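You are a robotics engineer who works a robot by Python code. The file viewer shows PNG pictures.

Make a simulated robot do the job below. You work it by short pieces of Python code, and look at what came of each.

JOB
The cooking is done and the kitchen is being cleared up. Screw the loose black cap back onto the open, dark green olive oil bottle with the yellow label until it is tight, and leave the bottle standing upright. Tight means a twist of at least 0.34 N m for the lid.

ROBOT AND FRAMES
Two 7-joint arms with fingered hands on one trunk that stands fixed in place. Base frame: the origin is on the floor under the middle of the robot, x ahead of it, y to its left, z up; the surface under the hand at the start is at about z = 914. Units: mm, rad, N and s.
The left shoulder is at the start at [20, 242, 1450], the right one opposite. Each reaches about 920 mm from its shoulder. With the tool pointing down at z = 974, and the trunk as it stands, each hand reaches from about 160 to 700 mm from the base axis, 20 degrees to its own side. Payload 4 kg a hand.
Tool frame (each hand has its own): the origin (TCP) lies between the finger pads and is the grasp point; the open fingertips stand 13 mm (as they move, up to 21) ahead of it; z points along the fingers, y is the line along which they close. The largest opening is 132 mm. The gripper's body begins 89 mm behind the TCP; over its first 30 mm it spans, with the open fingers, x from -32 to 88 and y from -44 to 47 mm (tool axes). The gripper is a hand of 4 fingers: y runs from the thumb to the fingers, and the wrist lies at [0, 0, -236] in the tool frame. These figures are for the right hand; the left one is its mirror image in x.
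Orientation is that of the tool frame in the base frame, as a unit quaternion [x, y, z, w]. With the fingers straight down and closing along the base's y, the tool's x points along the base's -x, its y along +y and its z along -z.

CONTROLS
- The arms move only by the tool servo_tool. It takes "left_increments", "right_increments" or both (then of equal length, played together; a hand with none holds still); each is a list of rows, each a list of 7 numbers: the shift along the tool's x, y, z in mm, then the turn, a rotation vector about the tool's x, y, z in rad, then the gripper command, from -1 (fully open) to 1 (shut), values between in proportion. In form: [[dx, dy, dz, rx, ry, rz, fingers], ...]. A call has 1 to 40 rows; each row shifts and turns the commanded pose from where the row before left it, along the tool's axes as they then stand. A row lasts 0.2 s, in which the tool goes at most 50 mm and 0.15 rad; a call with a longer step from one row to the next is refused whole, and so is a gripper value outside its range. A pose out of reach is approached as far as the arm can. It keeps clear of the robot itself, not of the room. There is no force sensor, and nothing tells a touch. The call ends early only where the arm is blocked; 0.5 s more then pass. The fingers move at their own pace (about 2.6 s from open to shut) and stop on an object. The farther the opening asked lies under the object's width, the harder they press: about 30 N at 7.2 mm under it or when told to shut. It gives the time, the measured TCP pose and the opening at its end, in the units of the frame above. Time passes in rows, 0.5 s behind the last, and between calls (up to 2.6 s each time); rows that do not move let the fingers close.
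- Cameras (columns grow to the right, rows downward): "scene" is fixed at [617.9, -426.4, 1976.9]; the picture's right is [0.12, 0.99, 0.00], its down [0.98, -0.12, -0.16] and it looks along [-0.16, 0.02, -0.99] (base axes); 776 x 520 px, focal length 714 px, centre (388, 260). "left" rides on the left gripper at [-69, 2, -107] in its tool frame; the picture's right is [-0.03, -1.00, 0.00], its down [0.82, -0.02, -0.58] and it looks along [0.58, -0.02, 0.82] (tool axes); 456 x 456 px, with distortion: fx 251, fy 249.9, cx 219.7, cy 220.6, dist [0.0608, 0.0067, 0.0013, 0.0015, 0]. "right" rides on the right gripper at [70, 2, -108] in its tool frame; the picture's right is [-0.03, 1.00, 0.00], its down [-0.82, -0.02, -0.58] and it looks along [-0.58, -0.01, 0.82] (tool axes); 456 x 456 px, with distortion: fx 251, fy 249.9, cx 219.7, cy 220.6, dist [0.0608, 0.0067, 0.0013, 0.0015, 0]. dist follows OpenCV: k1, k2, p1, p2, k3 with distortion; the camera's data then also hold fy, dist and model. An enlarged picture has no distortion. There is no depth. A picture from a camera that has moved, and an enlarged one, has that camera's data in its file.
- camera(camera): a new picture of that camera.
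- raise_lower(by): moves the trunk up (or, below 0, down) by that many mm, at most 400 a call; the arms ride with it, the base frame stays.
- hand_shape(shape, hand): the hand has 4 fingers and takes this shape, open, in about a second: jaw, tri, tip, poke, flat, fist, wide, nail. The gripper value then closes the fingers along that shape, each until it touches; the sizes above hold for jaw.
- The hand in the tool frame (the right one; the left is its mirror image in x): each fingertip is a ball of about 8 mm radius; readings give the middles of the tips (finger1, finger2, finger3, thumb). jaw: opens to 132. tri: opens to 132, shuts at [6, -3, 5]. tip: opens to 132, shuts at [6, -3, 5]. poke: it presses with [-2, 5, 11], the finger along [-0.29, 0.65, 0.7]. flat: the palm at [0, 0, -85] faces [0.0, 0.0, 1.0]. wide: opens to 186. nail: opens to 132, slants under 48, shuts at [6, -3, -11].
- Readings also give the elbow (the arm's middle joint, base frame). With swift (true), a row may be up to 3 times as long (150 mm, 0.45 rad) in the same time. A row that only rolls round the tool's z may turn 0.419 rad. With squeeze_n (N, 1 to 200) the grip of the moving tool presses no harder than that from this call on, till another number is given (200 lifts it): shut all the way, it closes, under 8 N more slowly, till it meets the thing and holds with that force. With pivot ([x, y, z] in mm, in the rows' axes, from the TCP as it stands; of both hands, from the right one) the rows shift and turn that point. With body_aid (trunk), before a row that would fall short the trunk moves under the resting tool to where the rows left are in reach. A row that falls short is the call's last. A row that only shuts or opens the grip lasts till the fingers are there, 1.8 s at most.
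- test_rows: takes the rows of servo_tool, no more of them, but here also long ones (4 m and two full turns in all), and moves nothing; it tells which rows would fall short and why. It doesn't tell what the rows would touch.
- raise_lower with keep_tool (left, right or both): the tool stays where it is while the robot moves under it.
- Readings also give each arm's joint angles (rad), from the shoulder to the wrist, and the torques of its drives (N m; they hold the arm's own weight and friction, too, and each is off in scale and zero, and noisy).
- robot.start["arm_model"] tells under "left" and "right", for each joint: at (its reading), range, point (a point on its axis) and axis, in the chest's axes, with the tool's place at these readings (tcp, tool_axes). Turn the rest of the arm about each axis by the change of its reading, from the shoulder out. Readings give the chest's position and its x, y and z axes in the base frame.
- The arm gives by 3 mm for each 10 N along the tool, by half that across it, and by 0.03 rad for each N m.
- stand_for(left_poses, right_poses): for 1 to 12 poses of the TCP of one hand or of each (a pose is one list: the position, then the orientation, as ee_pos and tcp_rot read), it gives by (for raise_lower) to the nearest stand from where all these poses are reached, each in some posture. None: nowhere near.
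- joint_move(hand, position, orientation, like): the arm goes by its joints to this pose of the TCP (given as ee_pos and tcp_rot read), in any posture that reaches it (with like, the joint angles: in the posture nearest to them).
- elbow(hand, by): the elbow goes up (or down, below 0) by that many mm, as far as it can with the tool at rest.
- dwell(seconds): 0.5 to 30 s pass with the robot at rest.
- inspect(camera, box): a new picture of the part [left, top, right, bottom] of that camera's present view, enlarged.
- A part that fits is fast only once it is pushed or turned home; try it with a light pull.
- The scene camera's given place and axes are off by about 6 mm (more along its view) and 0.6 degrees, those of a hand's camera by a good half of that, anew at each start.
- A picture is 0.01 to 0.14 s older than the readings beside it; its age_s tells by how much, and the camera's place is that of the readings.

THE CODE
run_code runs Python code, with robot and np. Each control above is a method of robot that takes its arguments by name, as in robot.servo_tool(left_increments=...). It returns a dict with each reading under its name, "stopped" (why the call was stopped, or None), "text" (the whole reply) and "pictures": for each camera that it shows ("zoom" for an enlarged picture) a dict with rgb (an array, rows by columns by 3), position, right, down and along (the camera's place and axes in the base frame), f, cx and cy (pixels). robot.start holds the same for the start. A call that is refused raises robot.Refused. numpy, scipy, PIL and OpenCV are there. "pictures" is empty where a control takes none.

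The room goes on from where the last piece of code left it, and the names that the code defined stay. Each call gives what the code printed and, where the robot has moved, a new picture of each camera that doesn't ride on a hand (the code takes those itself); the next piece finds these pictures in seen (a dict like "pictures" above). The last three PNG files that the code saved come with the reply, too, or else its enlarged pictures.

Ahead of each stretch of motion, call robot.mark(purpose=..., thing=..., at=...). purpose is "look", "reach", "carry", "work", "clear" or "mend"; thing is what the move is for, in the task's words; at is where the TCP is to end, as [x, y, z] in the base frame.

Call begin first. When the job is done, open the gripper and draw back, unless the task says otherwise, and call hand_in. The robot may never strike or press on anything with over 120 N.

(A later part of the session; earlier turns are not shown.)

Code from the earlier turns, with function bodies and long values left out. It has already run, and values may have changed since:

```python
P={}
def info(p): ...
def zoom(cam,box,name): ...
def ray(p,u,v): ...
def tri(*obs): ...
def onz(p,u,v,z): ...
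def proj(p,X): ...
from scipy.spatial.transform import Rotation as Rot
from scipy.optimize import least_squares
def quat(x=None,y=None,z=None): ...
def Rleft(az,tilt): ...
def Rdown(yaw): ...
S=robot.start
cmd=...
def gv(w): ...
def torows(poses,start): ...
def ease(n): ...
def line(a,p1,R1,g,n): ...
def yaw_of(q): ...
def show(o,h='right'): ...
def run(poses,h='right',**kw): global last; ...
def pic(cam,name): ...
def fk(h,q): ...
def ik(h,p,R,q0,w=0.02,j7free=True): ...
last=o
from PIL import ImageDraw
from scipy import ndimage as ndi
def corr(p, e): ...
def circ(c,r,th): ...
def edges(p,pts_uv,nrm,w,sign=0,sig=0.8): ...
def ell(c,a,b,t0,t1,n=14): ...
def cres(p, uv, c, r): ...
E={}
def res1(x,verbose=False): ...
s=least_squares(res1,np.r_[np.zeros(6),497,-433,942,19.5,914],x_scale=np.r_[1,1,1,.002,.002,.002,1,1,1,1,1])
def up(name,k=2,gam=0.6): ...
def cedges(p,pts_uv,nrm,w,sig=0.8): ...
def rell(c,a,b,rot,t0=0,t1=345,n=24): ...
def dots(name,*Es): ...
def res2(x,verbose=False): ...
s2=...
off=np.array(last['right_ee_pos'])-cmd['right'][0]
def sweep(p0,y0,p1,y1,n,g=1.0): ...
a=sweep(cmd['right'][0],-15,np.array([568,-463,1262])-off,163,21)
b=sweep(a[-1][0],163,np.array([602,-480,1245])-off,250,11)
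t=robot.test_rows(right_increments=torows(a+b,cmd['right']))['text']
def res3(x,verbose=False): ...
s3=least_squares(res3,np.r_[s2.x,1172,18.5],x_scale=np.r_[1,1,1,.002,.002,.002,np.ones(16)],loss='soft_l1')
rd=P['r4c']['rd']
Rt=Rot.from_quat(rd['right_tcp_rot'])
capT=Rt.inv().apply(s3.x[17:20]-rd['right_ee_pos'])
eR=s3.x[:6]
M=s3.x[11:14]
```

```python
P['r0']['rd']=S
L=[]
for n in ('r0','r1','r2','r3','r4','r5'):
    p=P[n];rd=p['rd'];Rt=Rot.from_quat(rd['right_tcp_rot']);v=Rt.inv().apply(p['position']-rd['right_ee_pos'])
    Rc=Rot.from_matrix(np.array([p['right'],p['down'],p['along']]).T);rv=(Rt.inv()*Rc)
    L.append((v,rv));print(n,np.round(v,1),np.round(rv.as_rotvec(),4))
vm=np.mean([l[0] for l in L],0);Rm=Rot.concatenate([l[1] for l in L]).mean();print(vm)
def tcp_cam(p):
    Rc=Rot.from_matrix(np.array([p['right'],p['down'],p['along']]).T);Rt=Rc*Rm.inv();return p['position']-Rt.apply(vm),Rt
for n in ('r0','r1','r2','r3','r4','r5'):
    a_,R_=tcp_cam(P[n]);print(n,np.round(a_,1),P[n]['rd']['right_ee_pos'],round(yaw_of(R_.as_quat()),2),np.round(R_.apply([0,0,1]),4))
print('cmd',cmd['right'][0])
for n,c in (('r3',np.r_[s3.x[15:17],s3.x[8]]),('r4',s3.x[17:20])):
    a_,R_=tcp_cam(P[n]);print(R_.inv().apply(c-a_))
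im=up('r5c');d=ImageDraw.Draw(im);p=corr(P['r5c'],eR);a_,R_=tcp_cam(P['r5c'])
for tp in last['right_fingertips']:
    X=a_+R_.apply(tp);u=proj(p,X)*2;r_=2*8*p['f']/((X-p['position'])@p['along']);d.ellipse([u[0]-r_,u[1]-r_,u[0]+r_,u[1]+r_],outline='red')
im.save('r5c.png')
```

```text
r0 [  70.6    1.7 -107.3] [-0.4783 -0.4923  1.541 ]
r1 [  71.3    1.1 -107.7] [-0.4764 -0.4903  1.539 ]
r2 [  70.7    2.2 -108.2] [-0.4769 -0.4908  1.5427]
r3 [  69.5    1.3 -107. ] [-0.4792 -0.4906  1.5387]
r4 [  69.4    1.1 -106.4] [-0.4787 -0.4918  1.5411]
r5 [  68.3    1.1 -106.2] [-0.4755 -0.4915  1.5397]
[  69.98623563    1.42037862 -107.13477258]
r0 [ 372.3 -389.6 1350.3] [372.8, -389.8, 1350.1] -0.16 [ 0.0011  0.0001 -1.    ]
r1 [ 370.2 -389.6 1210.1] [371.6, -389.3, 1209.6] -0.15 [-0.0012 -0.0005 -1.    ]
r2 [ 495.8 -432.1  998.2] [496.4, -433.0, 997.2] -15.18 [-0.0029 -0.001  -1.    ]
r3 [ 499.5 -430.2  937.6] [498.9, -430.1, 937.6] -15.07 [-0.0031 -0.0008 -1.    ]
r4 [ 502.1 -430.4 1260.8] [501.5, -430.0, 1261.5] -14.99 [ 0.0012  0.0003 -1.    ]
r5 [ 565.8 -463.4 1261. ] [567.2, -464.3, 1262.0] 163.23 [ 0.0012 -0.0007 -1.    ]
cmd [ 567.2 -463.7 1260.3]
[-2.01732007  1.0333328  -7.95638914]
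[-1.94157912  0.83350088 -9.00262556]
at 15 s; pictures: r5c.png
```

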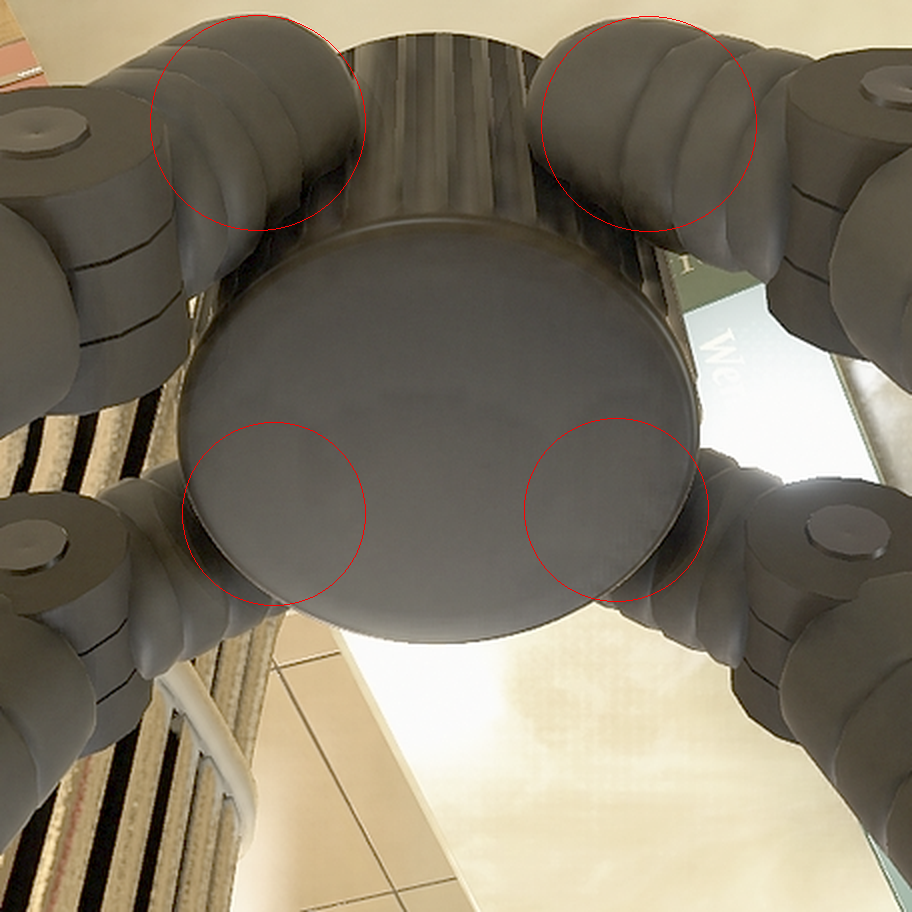

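```python
cT=np.array([-1.5,1.0,0])
def over(yaw,z): 
    return np.r_[M[:2],z]-Rdown(np.radians(yaw)).apply(cT)
off=np.array([-0.7,-0.2,1.2])
robot.mark(purpose='carry',thing='black cap',at=[float(v) for v in over(250,1240)])
b=sweep(cmd['right'][0],163,over(250,1240)-off,250,11)
# keep the height until the cap is nearly over the mouth
zz=cmd['right'][0][2]+(b[-1][0][2]-cmd['right'][0][2])*np.array([0,0,.02,.08,.17,.3,.45,.62,.78,.92,1])
b=[(np.r_[p_[:2],z_],R_,g) for (p_,R_,g),z_ in zip(b,zz)]
t=robot.test_rows(right_increments=torows(b,cmd['right']))['text'];print(t)
if t.startswith('every'):
    run(b);pic('right','r6');print(over(250,1240),tcp_cam(P['r6'])[0])
    zoom('right',[175,100,265,190],'r6n');P['r6n']['rd']=last
    zoom('right',[150,150,290,290],'r6c');P['r6c']['rd']=last
    im=up('r6n');d=ImageDraw.Draw(im);p=corr(P['r6n'],eR)
    for c,r_ in ((M,15.2),(np.r_[M[:2],s3.x[20]],s3.x[21])):
        for X in circ(c,r_,np.linspace(0,6.283,60)):
            x,y=proj(p,X)*2+.5;d.ellipse([x-1.5,y-1.5,x+1.5,y+1.5],fill='red')
    im.save('r6n.png')
```

```text
every row is in reach
right fingertips at the last pose, as now bent (base frame): [[624.0, -466.0, 1236.0], [612.0, -500.0, 1236.0], [584.0, -490.0, 1236.0], [598.0, -456.0, 1236.0]]
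t 17.8 stopped None pos [602.1, -476.6, 1239.5] yaw -109.70 z [-0.0039  0.0021 -1.    ] open 17.4
 tips [[17.8, 17.0, 3.9], [-18.2, 16.0, 4.1], [-18.1, -13.9, 4.2], [18.3, -12.1, 4.3]]
 q [-1.042, 2.414, 1.009, 0.841, -1.155, 1.676, -2.772] tau [18.52, 4.0, 4.69, -1.98, 0.04, -0.02, 0.07] elbow [278.1, -458.5, 1433.6] chest [6.0, 0.6, 1308.9]
[ 602.98855999 -478.18824404 1240.        ] [ 601.98478946 -476.76649858 1240.12235056]
r6n (456, 456, 3) {'position': array([ 627.2, -411.7, 1347.4]), 'right': array([ 0.9327, -0.3607, -0.0047]), 'down': array([-0.2922, -0.763 ,  0.5765]), 'along': array([-0.2115, -0.5363, -0.8171]), 'f': 1274.8, 'cx': 226.7, 'cy': 609.5, 'age_s': 0.068}
r6c (456, 456, 3) {'position': array([ 627.2, -411.7, 1347.4]), 'right': array([ 0.9327, -0.3607, -0.0047]), 'down': array([-0.2922, -0.763 ,  0.5765]), 'along': array([-0.2115, -0.5363, -0.8171]), 'f': 818.0, 'cx': 227.3, 'cy': 230.0, 'age_s': 0.068}
at 18 s; pictures: scene, r6.png, r6c.png, r6n.png
```

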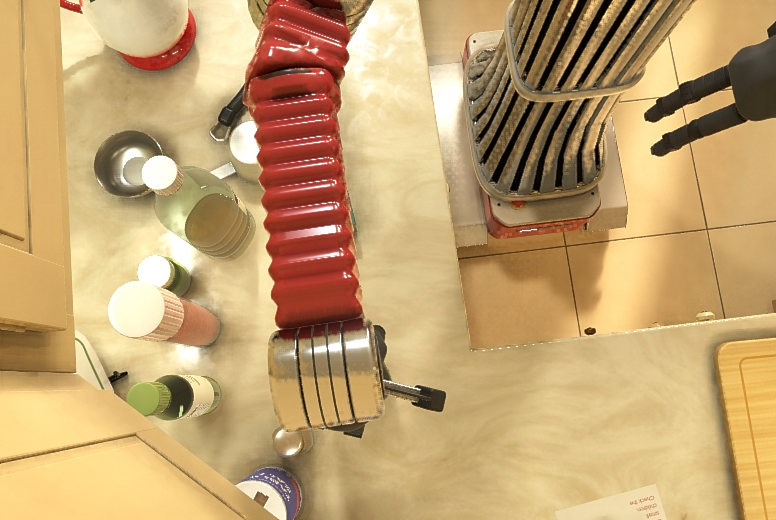

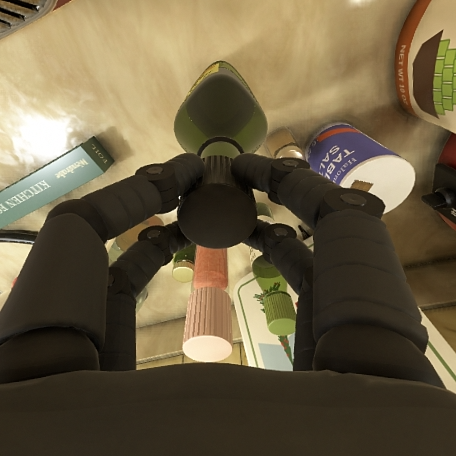

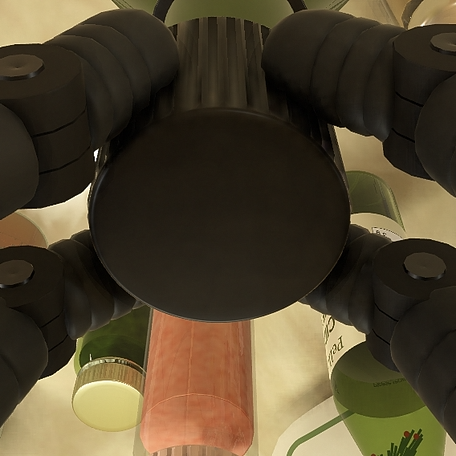

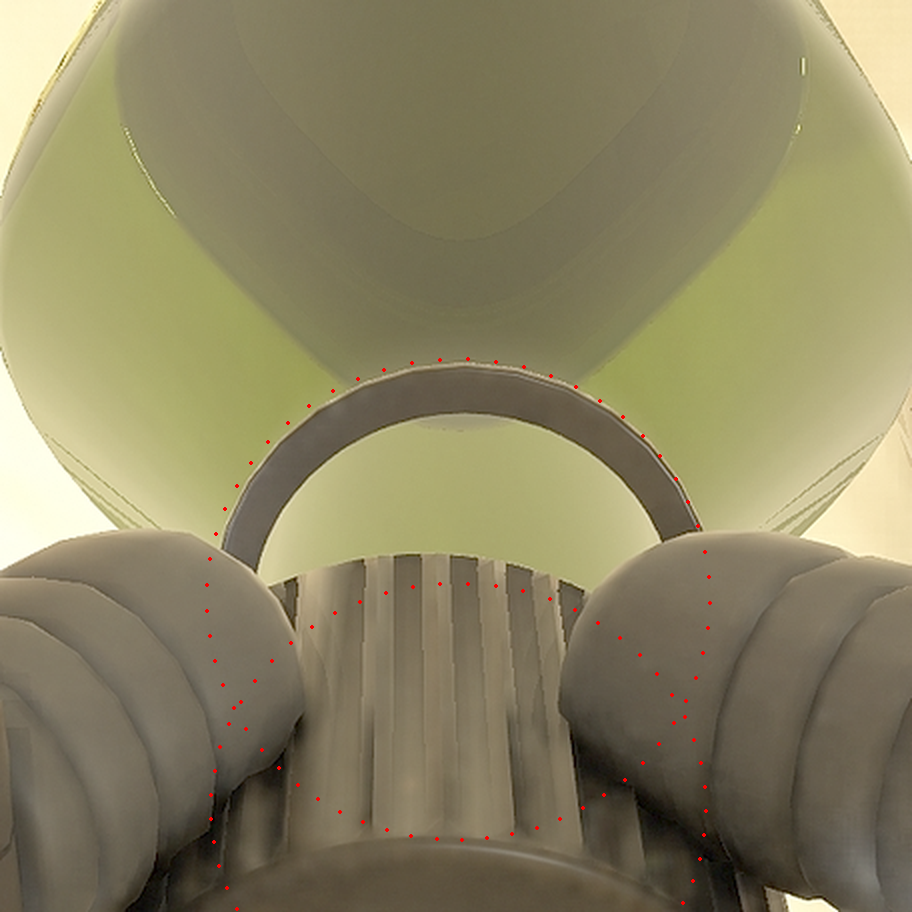

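```python
def fitxy(p,uv,z,r,c0):
    s=least_squares(lambda c:cres(p,uv,np.r_[c,z],r),c0[:2],loss='soft_l1');return s.x,np.abs(s.fun).mean()
p=corr(P['r6n'],eR);a_,R_=tcp_cam(P['r6n'])
col=np.array([(224,545),(243,492),(290,433),(350,390),(410,368),(465,364),(520,370),(580,392),(635,430),(680,482),(700,528)])/2.-.25
col=edges(P['r6n'],col,(col-[231,310])/np.linalg.norm(col-[231,310],axis=1)[:,None],3,1)
cb=np.array([(278,582),(320,568),(370,557),(430,553),(480,558),(530,570),(578,588)])/2.-.25
cb=edges(P['r6n'],cb,np.tile([0,-1.],(7,1)),3,1)
cc,e1=fitxy(p,col,s3.x[20],s3.x[21],M);print('collar',cc,e1)
for dz in (-1,0,1):
    c_,e2=fitxy(p,cb,a_[2]-24+dz,19.85,M);print('cap bottom',c_,e2,'need',cc-c_,'in tool',R_.inv().apply(np.r_[c_,a_[2]-24+dz]-a_))
top=np.r_[edges(P['r6c'],*ell((219,215),130,107.5,55,125,8),3,1),edges(P['r6c'],*ell((219,215),130,107.5,-12,6,4),3,1),edges(P['r6c'],*ell((219,215),130,107.5,176,186,3),3,1)]
s_=least_squares(lambda c:cres(corr(P['r6c'],eR),top,c,19.54),np.r_[M[:2],1249],loss='soft_l1');print('cap top',s_.x,R_.inv().apply(s_.x-a_))
dots('r6n',col,cb)
```

```text
collar [ 603.62564624 -480.5234125 ] 0.12678183082601457
cap bottom [ 601.60407447 -479.43224969] 0.3677623260357132 need [ 2.02157176 -1.0911628 ] in tool [-2.69140424  0.63221313 24.99215522]
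cap bottom [ 601.74412592 -479.09226335] 0.36708889353244073 need [ 1.88152031 -1.43114915] in tool [-2.32197945  0.6458209  23.99288285]
cap bottom [ 601.88455895 -478.7524374 ] 0.37331569544961735 need [ 1.74108729 -1.7709751 ] in tool [-1.95257709  0.65984198 22.9936089 ]
cap top [ 602.13079552 -478.88746645 1249.2723274 ] [-1.928245    0.81826082 -9.15719493]
at 18 s; pictures: r6n.png
```

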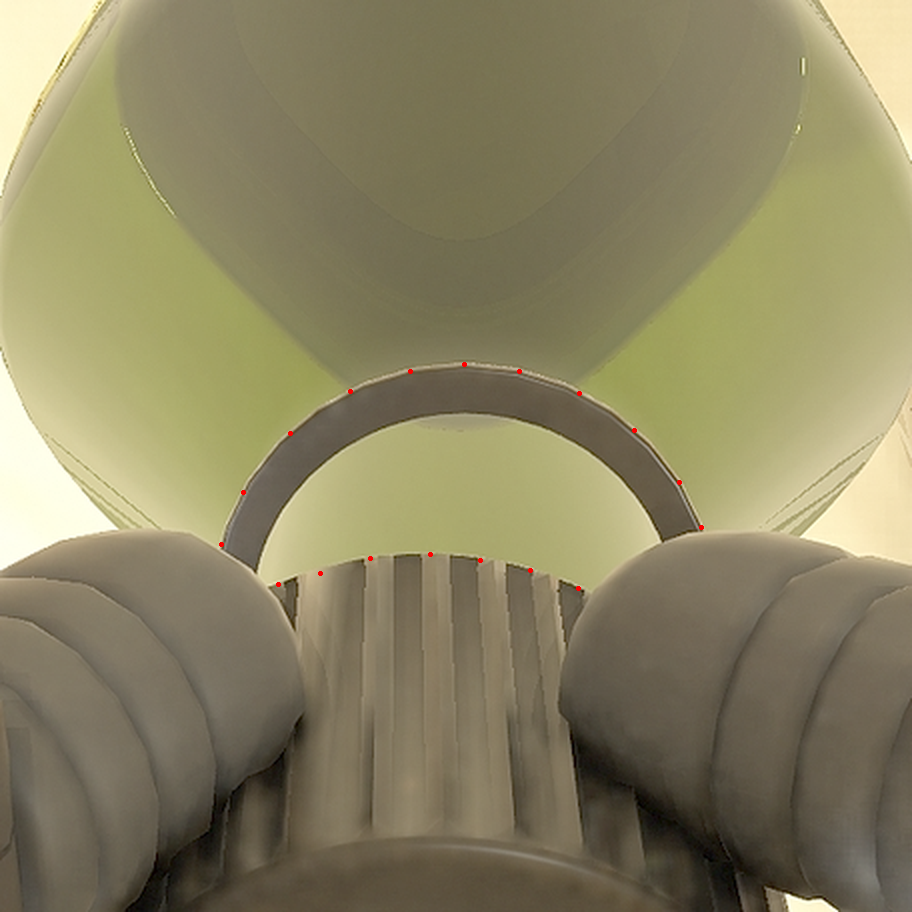

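```python
robot.mark(purpose='carry',thing='black cap',at=[603.7,-478.4,1224])
p0=cmd['right'][0]+np.array([1.7,-1.6,0]);R0=cmd['right'][1]
a=[(p0-[0,0,z_],R0,1.0) for z_ in (1,4,8,12,16)]
run(a)
def look(n):
    pic('right',n);a_,R_=tcp_cam(P[n]);print(' cam-tcp',np.round(a_,1),'yaw %.2f'%yaw_of(R_.as_quat()),np.round(R_.apply([0,0,1]),4),'cmd',np.round(cmd['right'][0],1),'%.2f'%yaw_of(cmd['right'][1].as_quat()))
    z=robot.inspect(camera='right',box=[130,50,310,230+30][:3]+[230])['pictures']['zoom'];P[n+'w']=z
    z=robot.inspect(camera='right',box=[175,100,265,190])['pictures']['zoom'];P[n+'n']=z
    z=robot.inspect(camera='right',box=[150,150,290,290])['pictures']['zoom'];P[n+'c']=z
    im=up(n+'n');d=ImageDraw.Draw(im);p=corr(P[n+'n'],eR)
    for X in circ(np.r_[M[:2],s3.x[20]],s3.x[21],np.linspace(0,6.283,60)):
        x,y=proj(p,X)*2+.5;d.ellipse([x-1.5,y-1.5,x+1.5,y+1.5],fill='red')
    im.save(n+'n.png');up(n+'c',1).save(n+'c.png')
look('r7')
```

```text
t 19.4 stopped None pos [604.6, -480.0, 1228.9] yaw -110.04 z [ 0.0023 -0.0033 -1.    ] open 17.4
 tips [[17.8, 17.0, 3.9], [-18.2, 16.0, 4.1], [-18.1, -13.9, 4.2], [18.7, -10.7, 2.8]]
 q [-1.054, 2.407, 1.0, 0.853, -1.159, 1.648, -2.763] tau [13.99, 3.42, 2.96, -1.18, 0.35, 0.05, 0.05] elbow [279.9, -459.9, 1428.7] chest [6.1, 0.3, 1308.8]
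 cam-tcp [ 604.5 -478.9 1228.1] yaw -109.96 [ 0.0032 -0.0035 -1.    ] cmd [ 605.4 -479.6 1222.8] -110.00
at 19 s; pictures: scene, r7.png, r7n.png, r7c.png
```

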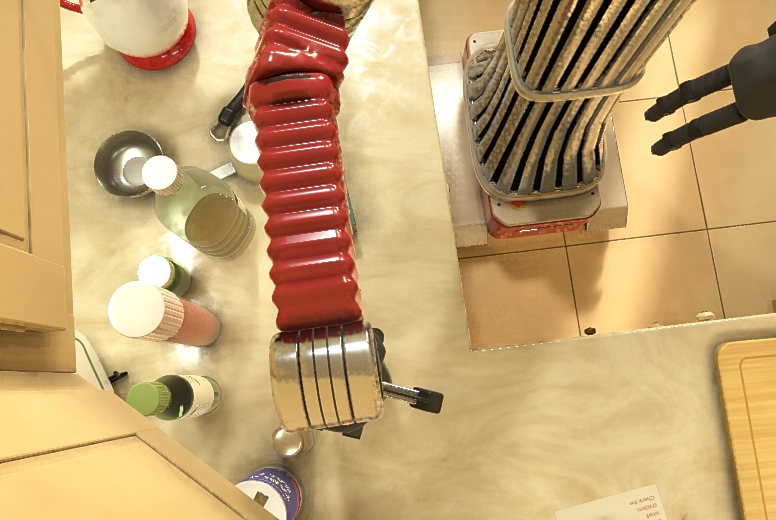

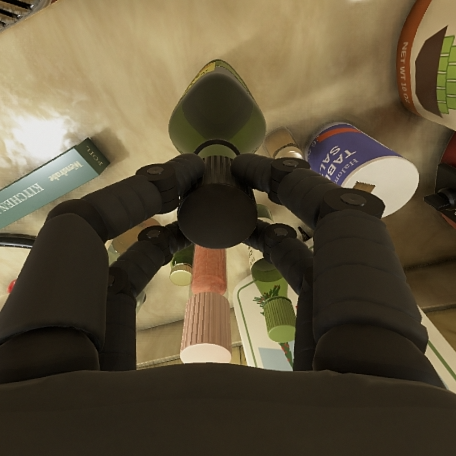

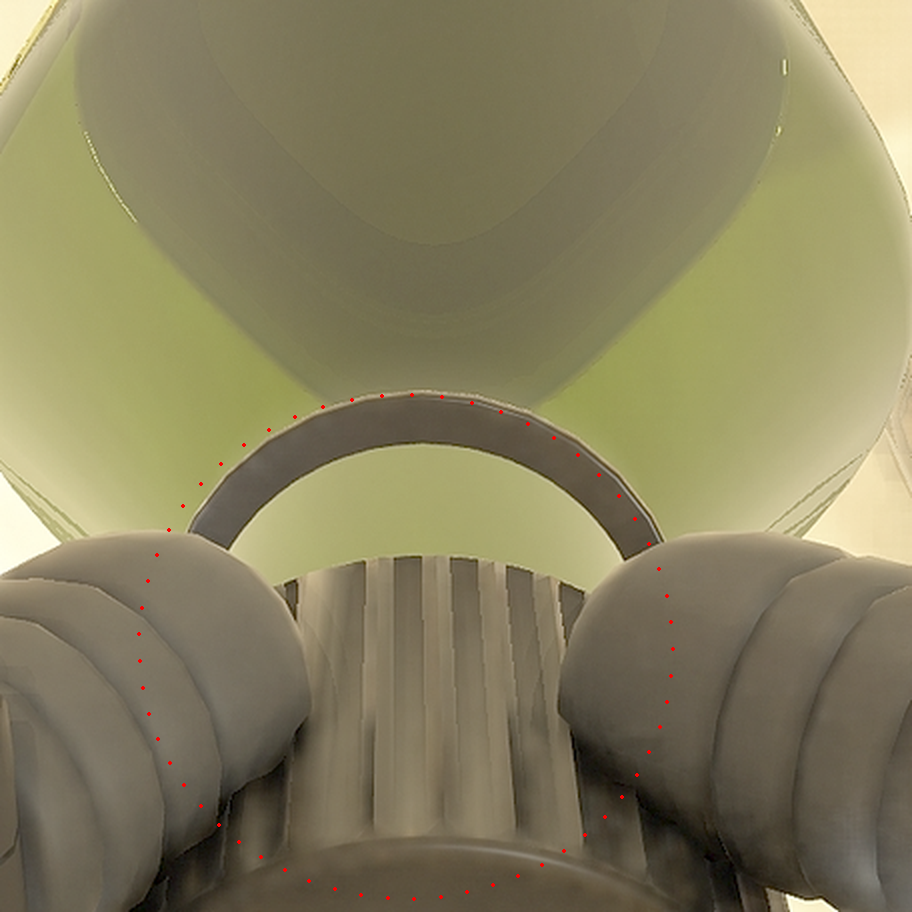

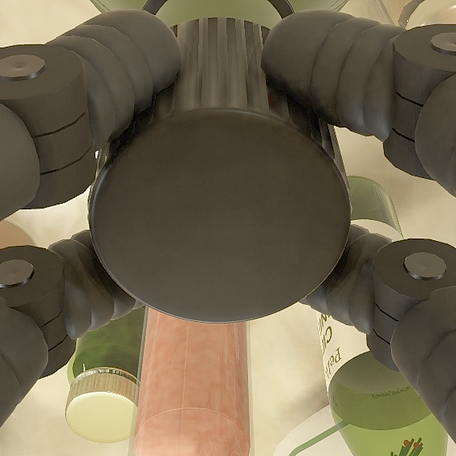

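```python
def rel(n,cx,cy,ax,ay,show_=True):
    pn=P[n+'n'];p=corr(pn,eR);a_,R_=tcp_cam(pn)
    col=edges(pn,*ell((cx,cy),ax,ay,212,328,15),4,1)
    cb0=np.array([(290,579),(320,568),(370,558),(430,555),(480,559),(530,571),(570,586)])/2.-.25
    cb=edges(pn,cb0,np.tile([0,-1.],(7,1)),4,1)
    s_=least_squares(lambda c:cres(p,col,np.r_[c[:2],s3.x[20]],s3.x[21]),M[:2],loss='soft_l1');cc=np.r_[s_.x,s3.x[20]]
    top=np.r_[edges(P[n+'c'],*ell((219,215),130,107.5,55,125,8),4,1),edges(P[n+'c'],*ell((219,215),130,107.5,-12,6,4),4,1),edges(P[n+'c'],*ell((219,215),130,107.5,176,186,3),4,1)]
    t_=least_squares(lambda c:cres(corr(P[n+'c'],eR),top,c,19.54),a_+[0,0,9],loss='soft_l1').x
    c_,e2=fitxy(p,cb,t_[2]-32.9,19.85,M)
    print('collar',np.round(cc,1),round(np.abs(s_.fun).mean(),2),'cap top',np.round(t_,1),'cap bottom',np.round(c_,1),round(t_[2]-32.9,1))
    print('in tool: collar',np.round(R_.inv().apply(cc-a_),1),'top',np.round(R_.inv().apply(t_-a_),1),'bottom',np.round(R_.inv().apply(np.r_[c_,t_[2]-32.9]-a_),1))
    if show_: dots(n+'n',col,cb)
rel('r7',211,323,133,128)
rel('r6',231,304,124,123,False)
up('r7w').save('r7w.png')
lp=robot.camera(camera='left')['pictures']['left'];print(proj(lp,M),info(lp))
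```

```text
collar [ 604.5 -480.3 1174.1] 0.19 cap top [ 604.7 -480.9 1237.5] cap bottom [ 604.7 -481.4] 1204.6
in tool: collar [-1.2  0.3 54. ] top [-1.8  0.9 -9.4] bottom [-2.2  0.9 23.5]
collar [ 603.6 -480.5 1174.1] 0.15 cap top [ 602.1 -478.9 1249.3] cap bottom [ 601.8 -479. ] 1216.4
in tool: collar [-3.1  3.  66. ] top [-1.9  0.8 -9.2] bottom [-2.2  0.6 23.7]
[ 22777.4553094  -10884.25594887] {'position': array([ 463.2,  -59.4, 1388.5]), 'right': array([ 0.0263, -0.9997,  0.0005]), 'down': array([-0.8153, -0.0211,  0.5786]), 'along': array([-0.5784, -0.0156, -0.8156]), 'f': 251.0, 'cx': 219.7, 'cy': 220.6, 'fy': 249.9, 'dist': array([0.0608, 0.0067, 0.0013, 0.0015, 0.    ]), 'model': 'radial', 'age_s': 0.073}
at 19 s; pictures: r7n.png, r7w.png
```

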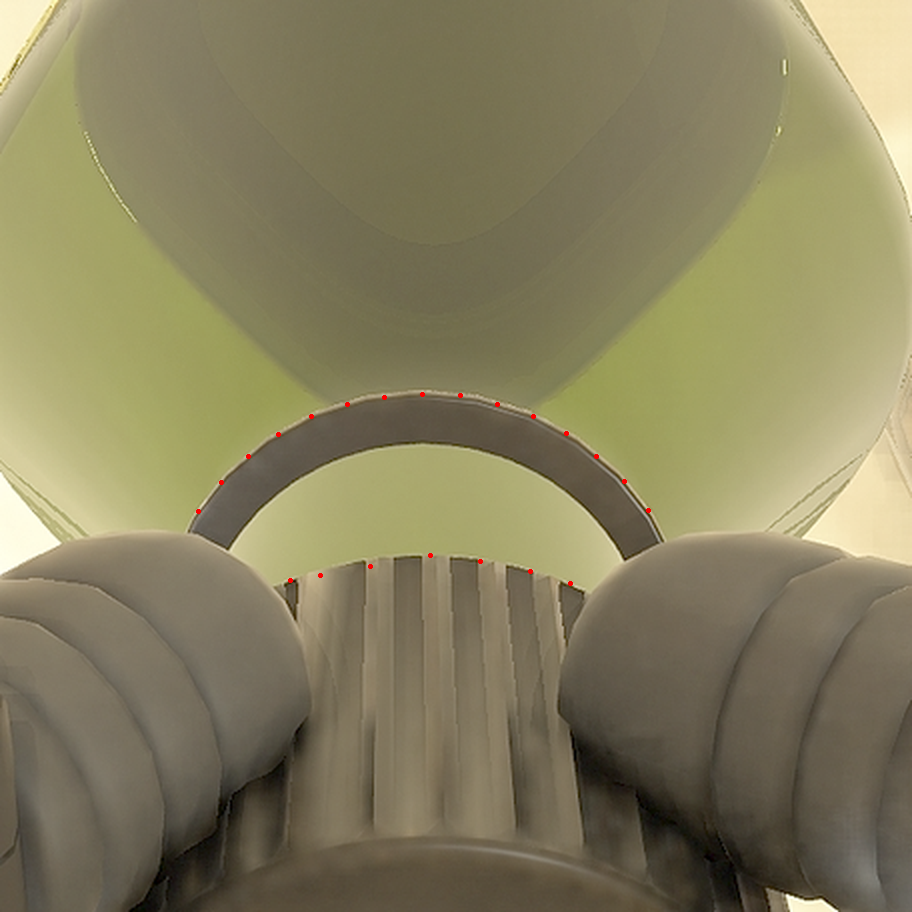

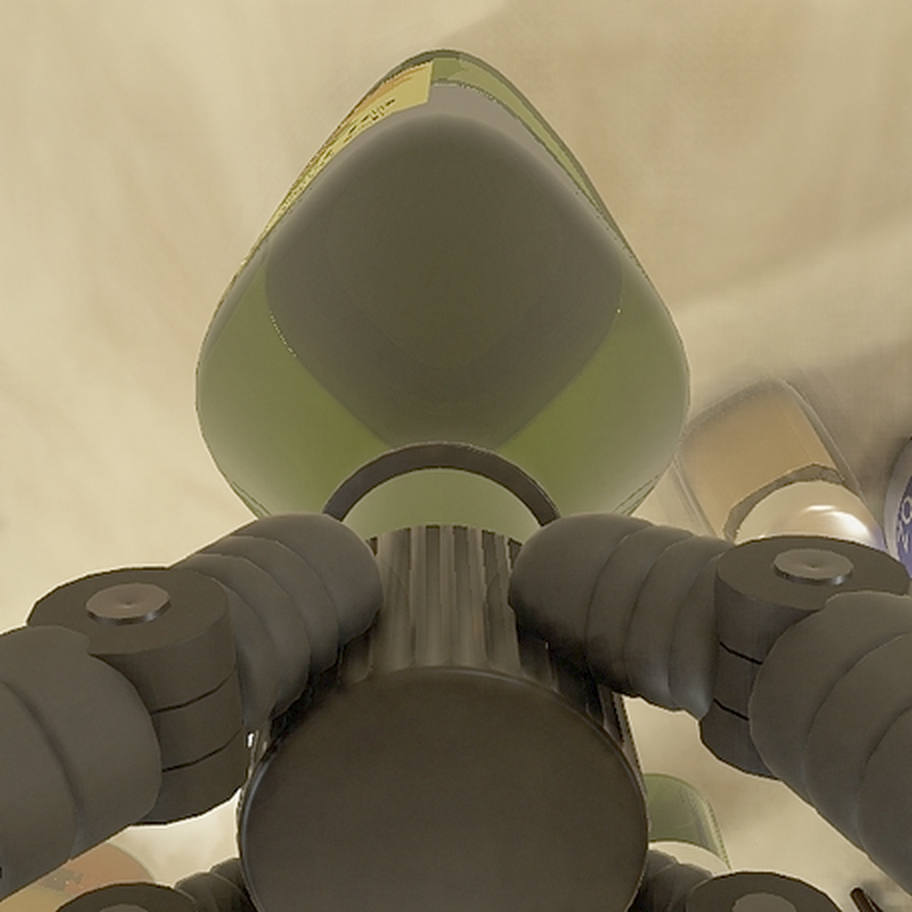

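```python
robot.mark(purpose='work',thing='black cap',at=[603,-479,1222])
cT=np.array([-1.5,0.9,0])
yawc=250.
def twist(dyaw,n,dpos=(0,0,0),g=1.0,front=False):
    global yawc
    c0=cmd['right'][0]+cmd['right'][1].apply(cT);out=[]
    for k in np.arange(1,n+1)/n:
        R_=Rdown(np.radians(yawc-dyaw*k));kk=min(1,k*3) if front else k
        out.append((c0+np.array(dpos)*kk-R_.apply(cT),R_,g))
    yawc-=dyaw;return out
run(twist(76,9,(-0.9,0.8,0),front=True));look('r8');rel('r8',213,323,133,128,False)
```

```text
t 21.7 stopped None pos [602.8, -480.3, 1229.3] yaw 174.38 z [-0.0021 -0.0019 -1.    ] open 17.9
 tips [[17.8, 17.0, 3.9], [-17.3, 16.7, 3.5], [-18.1, -13.9, 4.2], [19.3, -12.4, 3.5]]
 q [-1.026, 2.431, 0.908, 0.838, -1.086, 1.623, -1.466] tau [11.49, 4.15, 2.34, -0.91, 0.58, 0.08, 0.13] elbow [278.3, -454.3, 1436.3] chest [5.0, 0.3, 1309.5]
 cam-tcp [ 603.7 -481.4 1230.6] yaw 174.42 [-0.0001 -0.0024 -1.    ] cmd [ 606.4 -479.8 1222.8] 174.00
collar [ 601.7 -481.6 1174.1] 1.81 cap top [ 601.8 -482.4 1240.7] cap bottom [ 601.6 -482. ] 1207.8
in tool: collar [-2.   0.2 56.5] top [ -1.7   1.1 -10.1] bottom [-2.   0.7 22.8]
at 22 s; pictures: scene, r8.png, r8n.png, r8c.png
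```

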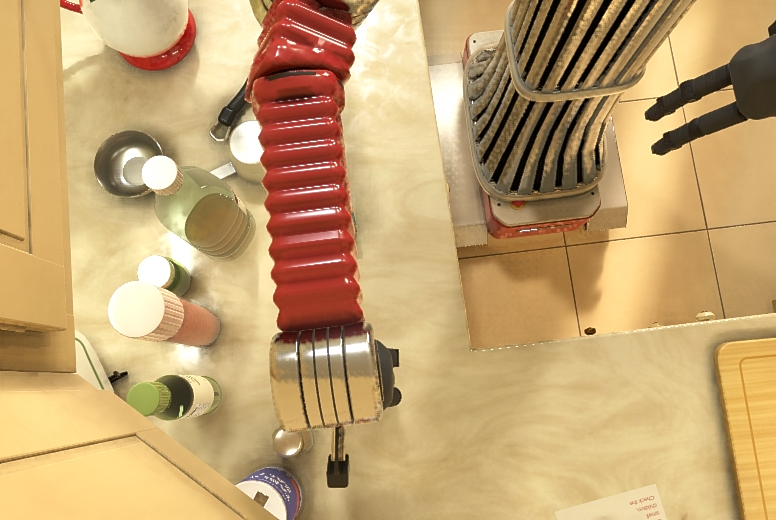

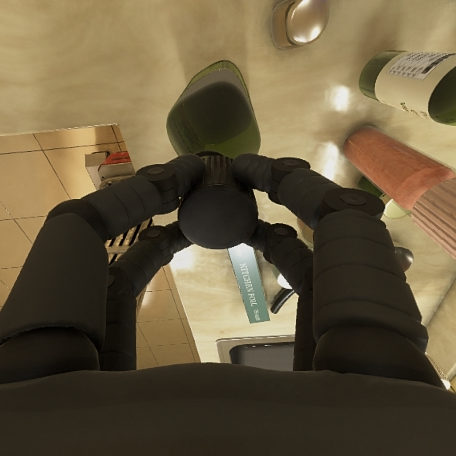

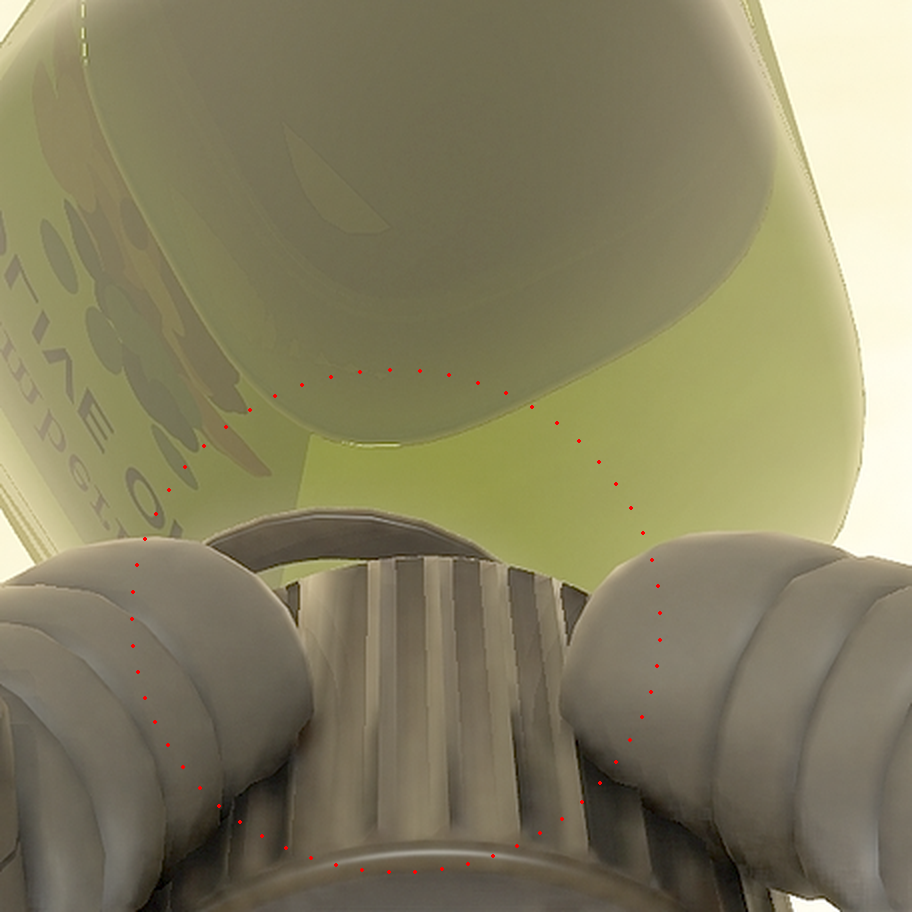

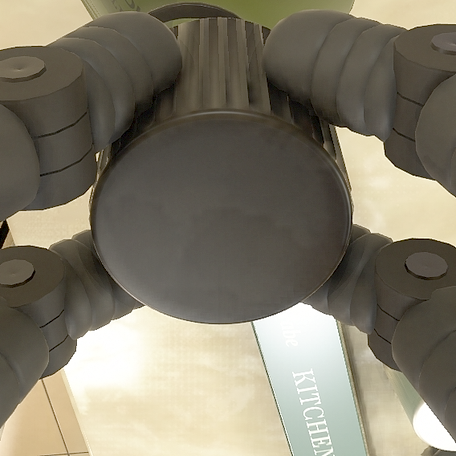

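```python
p=corr(P['r8n'],eR);a_,R_=tcp_cam(P['r8n'])
col=np.array([(215,545),(250,527),(300,514),(340,512),(380,516),(420,526),(460,542),(488,559)])/2.-.25
cc,e=fitxy(p,col,1175,18.15,M);print('collar',cc,e,'shift',cc-M[:2],'in tool',R_.inv().apply(np.r_[cc,1175]-a_))
# outline of the bottle's foot from the first scene picture
def sq(c,z,half,ang,n=80,ex=4):
    t=np.linspace(0,2*np.pi,n);x=np.sign(np.cos(t))*np.abs(np.cos(t))**(2/ex)*half;y=np.sign(np.sin(t))*np.abs(np.sin(t))**(2/ex)*half
    return Rot.from_euler('z',ang,degrees=True).apply(np.c_[x,y,0*t])+np.r_[c[:2],z]
ims=[]
for n in ('r7w','r8w'):
    im=up(n);d=ImageDraw.Draw(im);p=corr(P[n],eR)
    for z_,cl in ((914,'red'),(1110,'blue')):
        for X in sq(M,z_,39.5,22.6):
            x,y=proj(p,X)*2+.5;d.ellipse([x-1.5,y-1.5,x+1.5,y+1.5],fill=cl)
    im.save(n+'.png')
```

```text
collar [ 594.7560739  -475.03901421] 0.36575136031925815 shift [-8.6591485  4.9007889] in tool [-9.51178651 -5.62566323 55.63483522]
at 22 s; pictures: r7w.png, r8w.png
```

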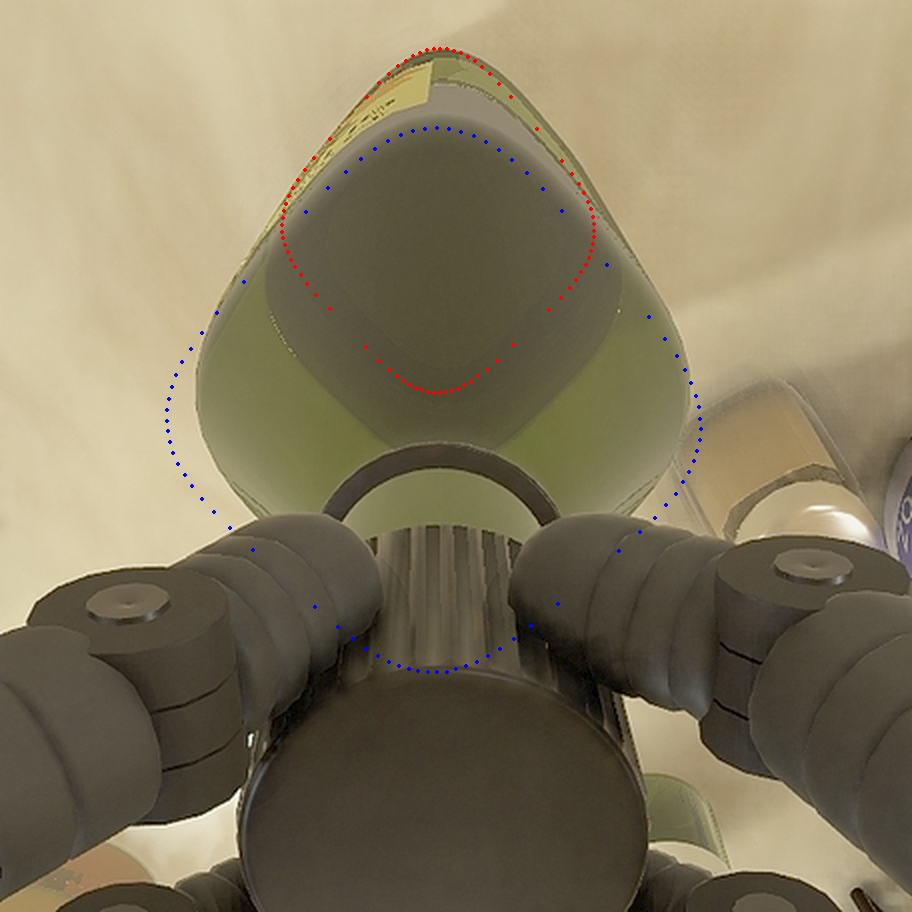

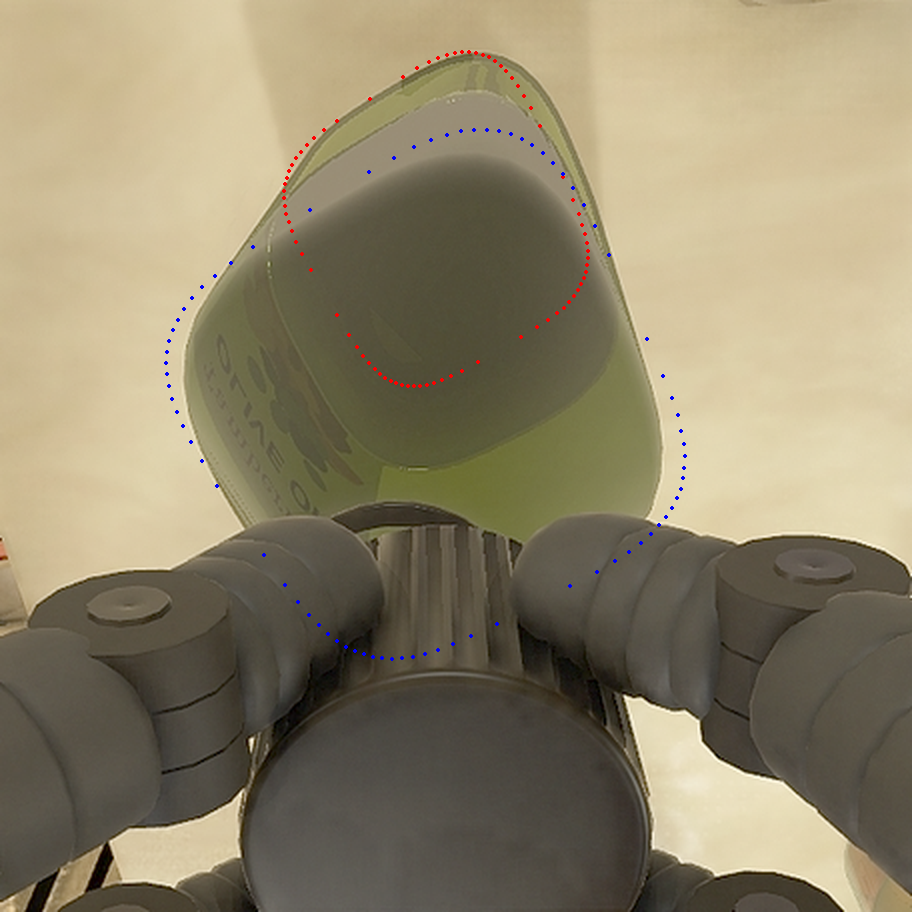

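```python
robot.mark(purpose='mend',thing='olive oil bottle',at=[603,-479,1238])
cT=np.array([-0.6,1.2,0])
p0=cmd['right'][0].copy();R0=cmd['right'][1]
a=[(p0+np.array(d_),R0,1.0) for d_ in ((1.5,-.9,.7),(3.5,-2,1.3),(5.5,-3.2,2),(7.2,-4.2,3),(8,-4.6,5),(8,-4.6,8),(8,-4.6,12),(7,-4,16))]
tgt=np.array([604.7,-478.9,1238.])
a+=sweep(a[-1][0],174,tgt,250,9);yawc=250.
run(a);look('r9');rel('r9',225,306,125,123,False)
```

```text
t 25.6 stopped None pos [603.5, -477.4, 1239.5] yaw -109.63 z [ 0.  0. -1.] open 17.9
 tips [[17.8, 17.0, 3.9], [-17.7, 16.3, 4.3], [-18.1, -13.9, 4.2], [19.2, -12.0, 3.9]]
 q [-1.044, 2.414, 1.016, 0.84, -1.164, 1.676, -2.768] tau [17.46, 5.12, 4.59, -2.38, 0.17, 0.11, 0.03] elbow [275.6, -459.9, 1431.8] chest [5.9, -0.3, 1306.4]
 cam-tcp [ 604.2 -477.8 1238.9] yaw -109.83 [ 0.0021 -0.0001 -1.    ] cmd [ 604.7 -478.9 1238. ] -110.00
collar [ 605.5 -481.3 1174.1] 1.46 cap top [ 604.2 -479.8 1248.3] cap bottom [ 604.2 -480.1] 1215.4
in tool: collar [-2.9  2.4 64.8] top [-1.9  0.8 -9.4] bottom [-2.2  0.8 23.5]
at 26 s; pictures: scene, r9.png, r9n.png, r9c.png
```

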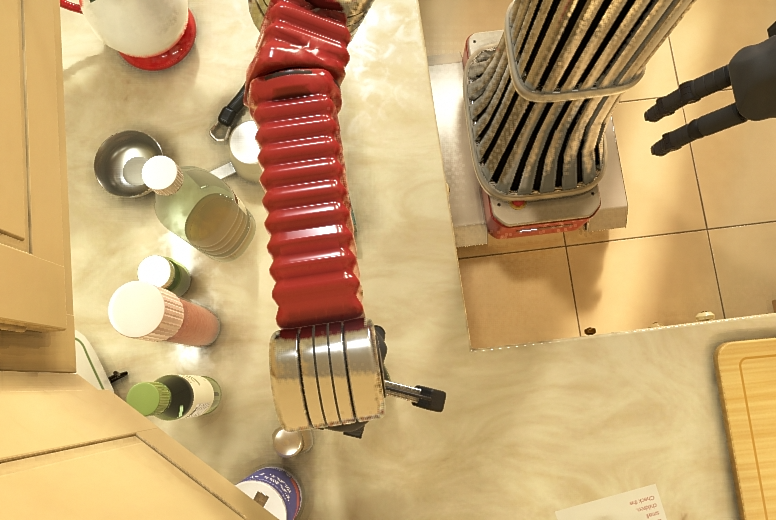

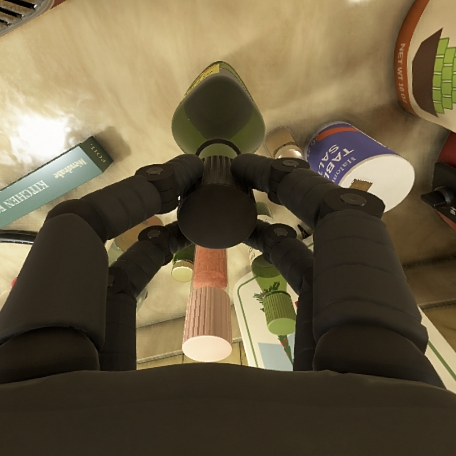

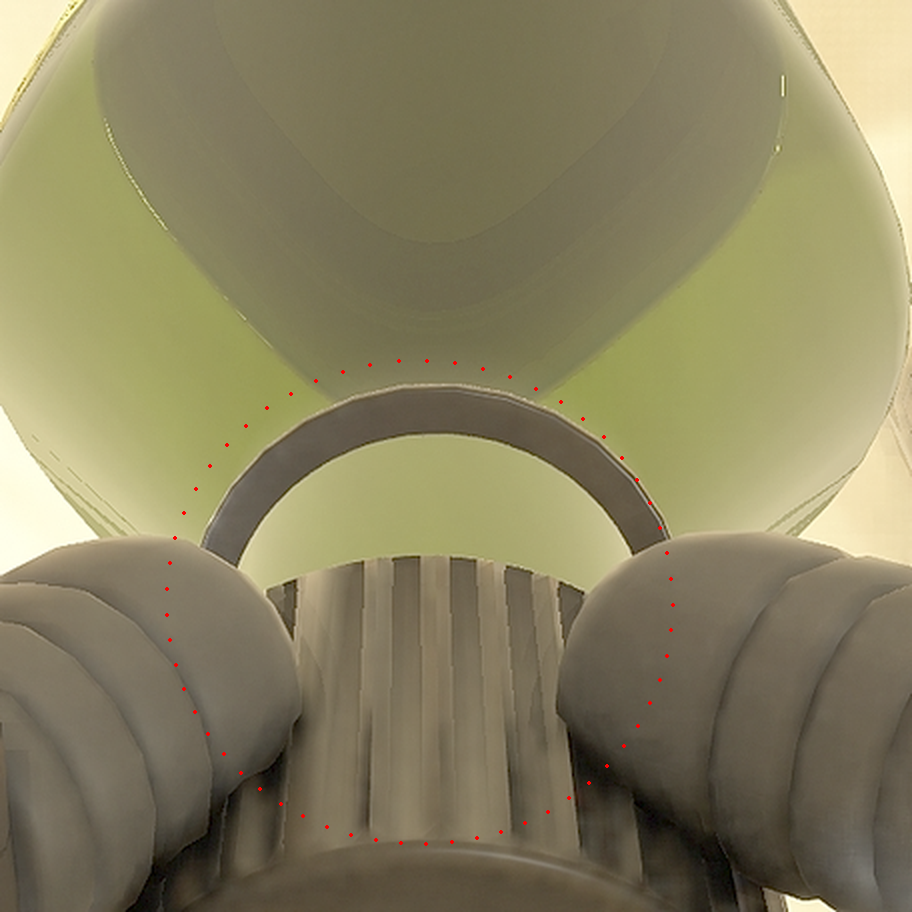

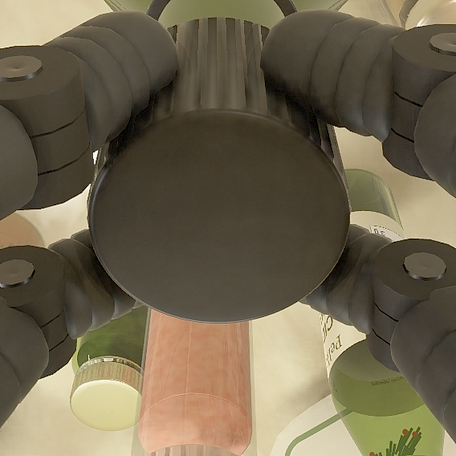

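```python
def arc_edges(pn,p,c,r,th,w,sign,it=3,fit=True):
    # find the edge of a level circle near its predicted place; th are angles in the base frame
    c=np.array(c,float)
    for i in range(it):
        U=np.array([proj(p,X) for X in circ(c,r,th)]);U2=np.array([proj(p,X) for X in circ(c,r+1,th)])
        T=np.gradient(U,axis=0);N=np.c_[T[:,1],-T[:,0]];N/=np.linalg.norm(N,axis=1)[:,None];N*=np.sign(((U2-U)*N).sum(1))[:,None]
        e=edges(pn,U,N,w if i==0 else 3,sign)
        if fit: c[:2]=fitxy(p,e,c[2],r,c)[0]
    return e,c
def collar_obs(n,c0,half=60):
    pn=P[n+'n'];p=corr(pn,eR);th0=np.arctan2(*(p['position']-M)[1::-1])
    e,c=arc_edges(pn,p,np.r_[c0[:2],s3.x[20]],s3.x[21],th0+np.radians(np.linspace(-half,half,21)),9,1)
    e2,c2=arc_edges(pn,p,c,14.7,th0+np.radians(np.linspace(-half,half,21)),6,-1,fit=False,it=1)
    return e,e2,c
def capbot_obs(n):
    pn=P[n+'n'];g=pn['rgb'].astype(float);out=[]
    for u in range(146,288,4):
        col=ndi.gaussian_filter1d((g[262:305,u-1:u+2,1]-g[262:305,u-1:u+2,2]).mean(1),.7);d=np.gradient(col);k=np.argmin(d[1:-1])+1
        out.append((u,262+k+0.5*(d[k-1]-d[k+1])/(d[k-1]-2*d[k]+d[k+1])))
    return np.array(out)
def captop_obs(n):
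    pc_=P[n+'c'];return np.r_[edges(pc_,*ell((219,215),130,107.5,58,122,10),4,1),edges(pc_,*ell((219,215),130,107.5,-10,4,4),4,1),edges(pc_,*ell((219,215),130,107.5,178,186,3),4,1)]
for n,c0 in (('r6',[603.6,-480.5]),('r7',[604.5,-480.3]),('r9',[604.3,-482])):
    E[n+'col'],E[n+'coli'],c=collar_obs(n,np.array(c0));E[n+'cb']=capbot_obs(n);E[n+'ct']=captop_obs(n)
    a_,R_=tcp_cam(P[n]);print(n,np.round(c,2),np.round(R_.inv().apply(c-a_),2))
    dots(n+'n',E[n+'col'],E[n+'coli'],E[n+'cb'])
```

```text
r6 [ 603.59 -480.53 1174.1 ] [-3.14  3.03 66.  ]
r7 [ 604.54 -480.33 1174.1 ] [-1.24  0.29 54.02]
r9 [ 603.98 -482.01 1174.1 ] [-4.1   1.14 64.81]
at 26 s; pictures: r6n.png, r7n.png, r9n.png
```

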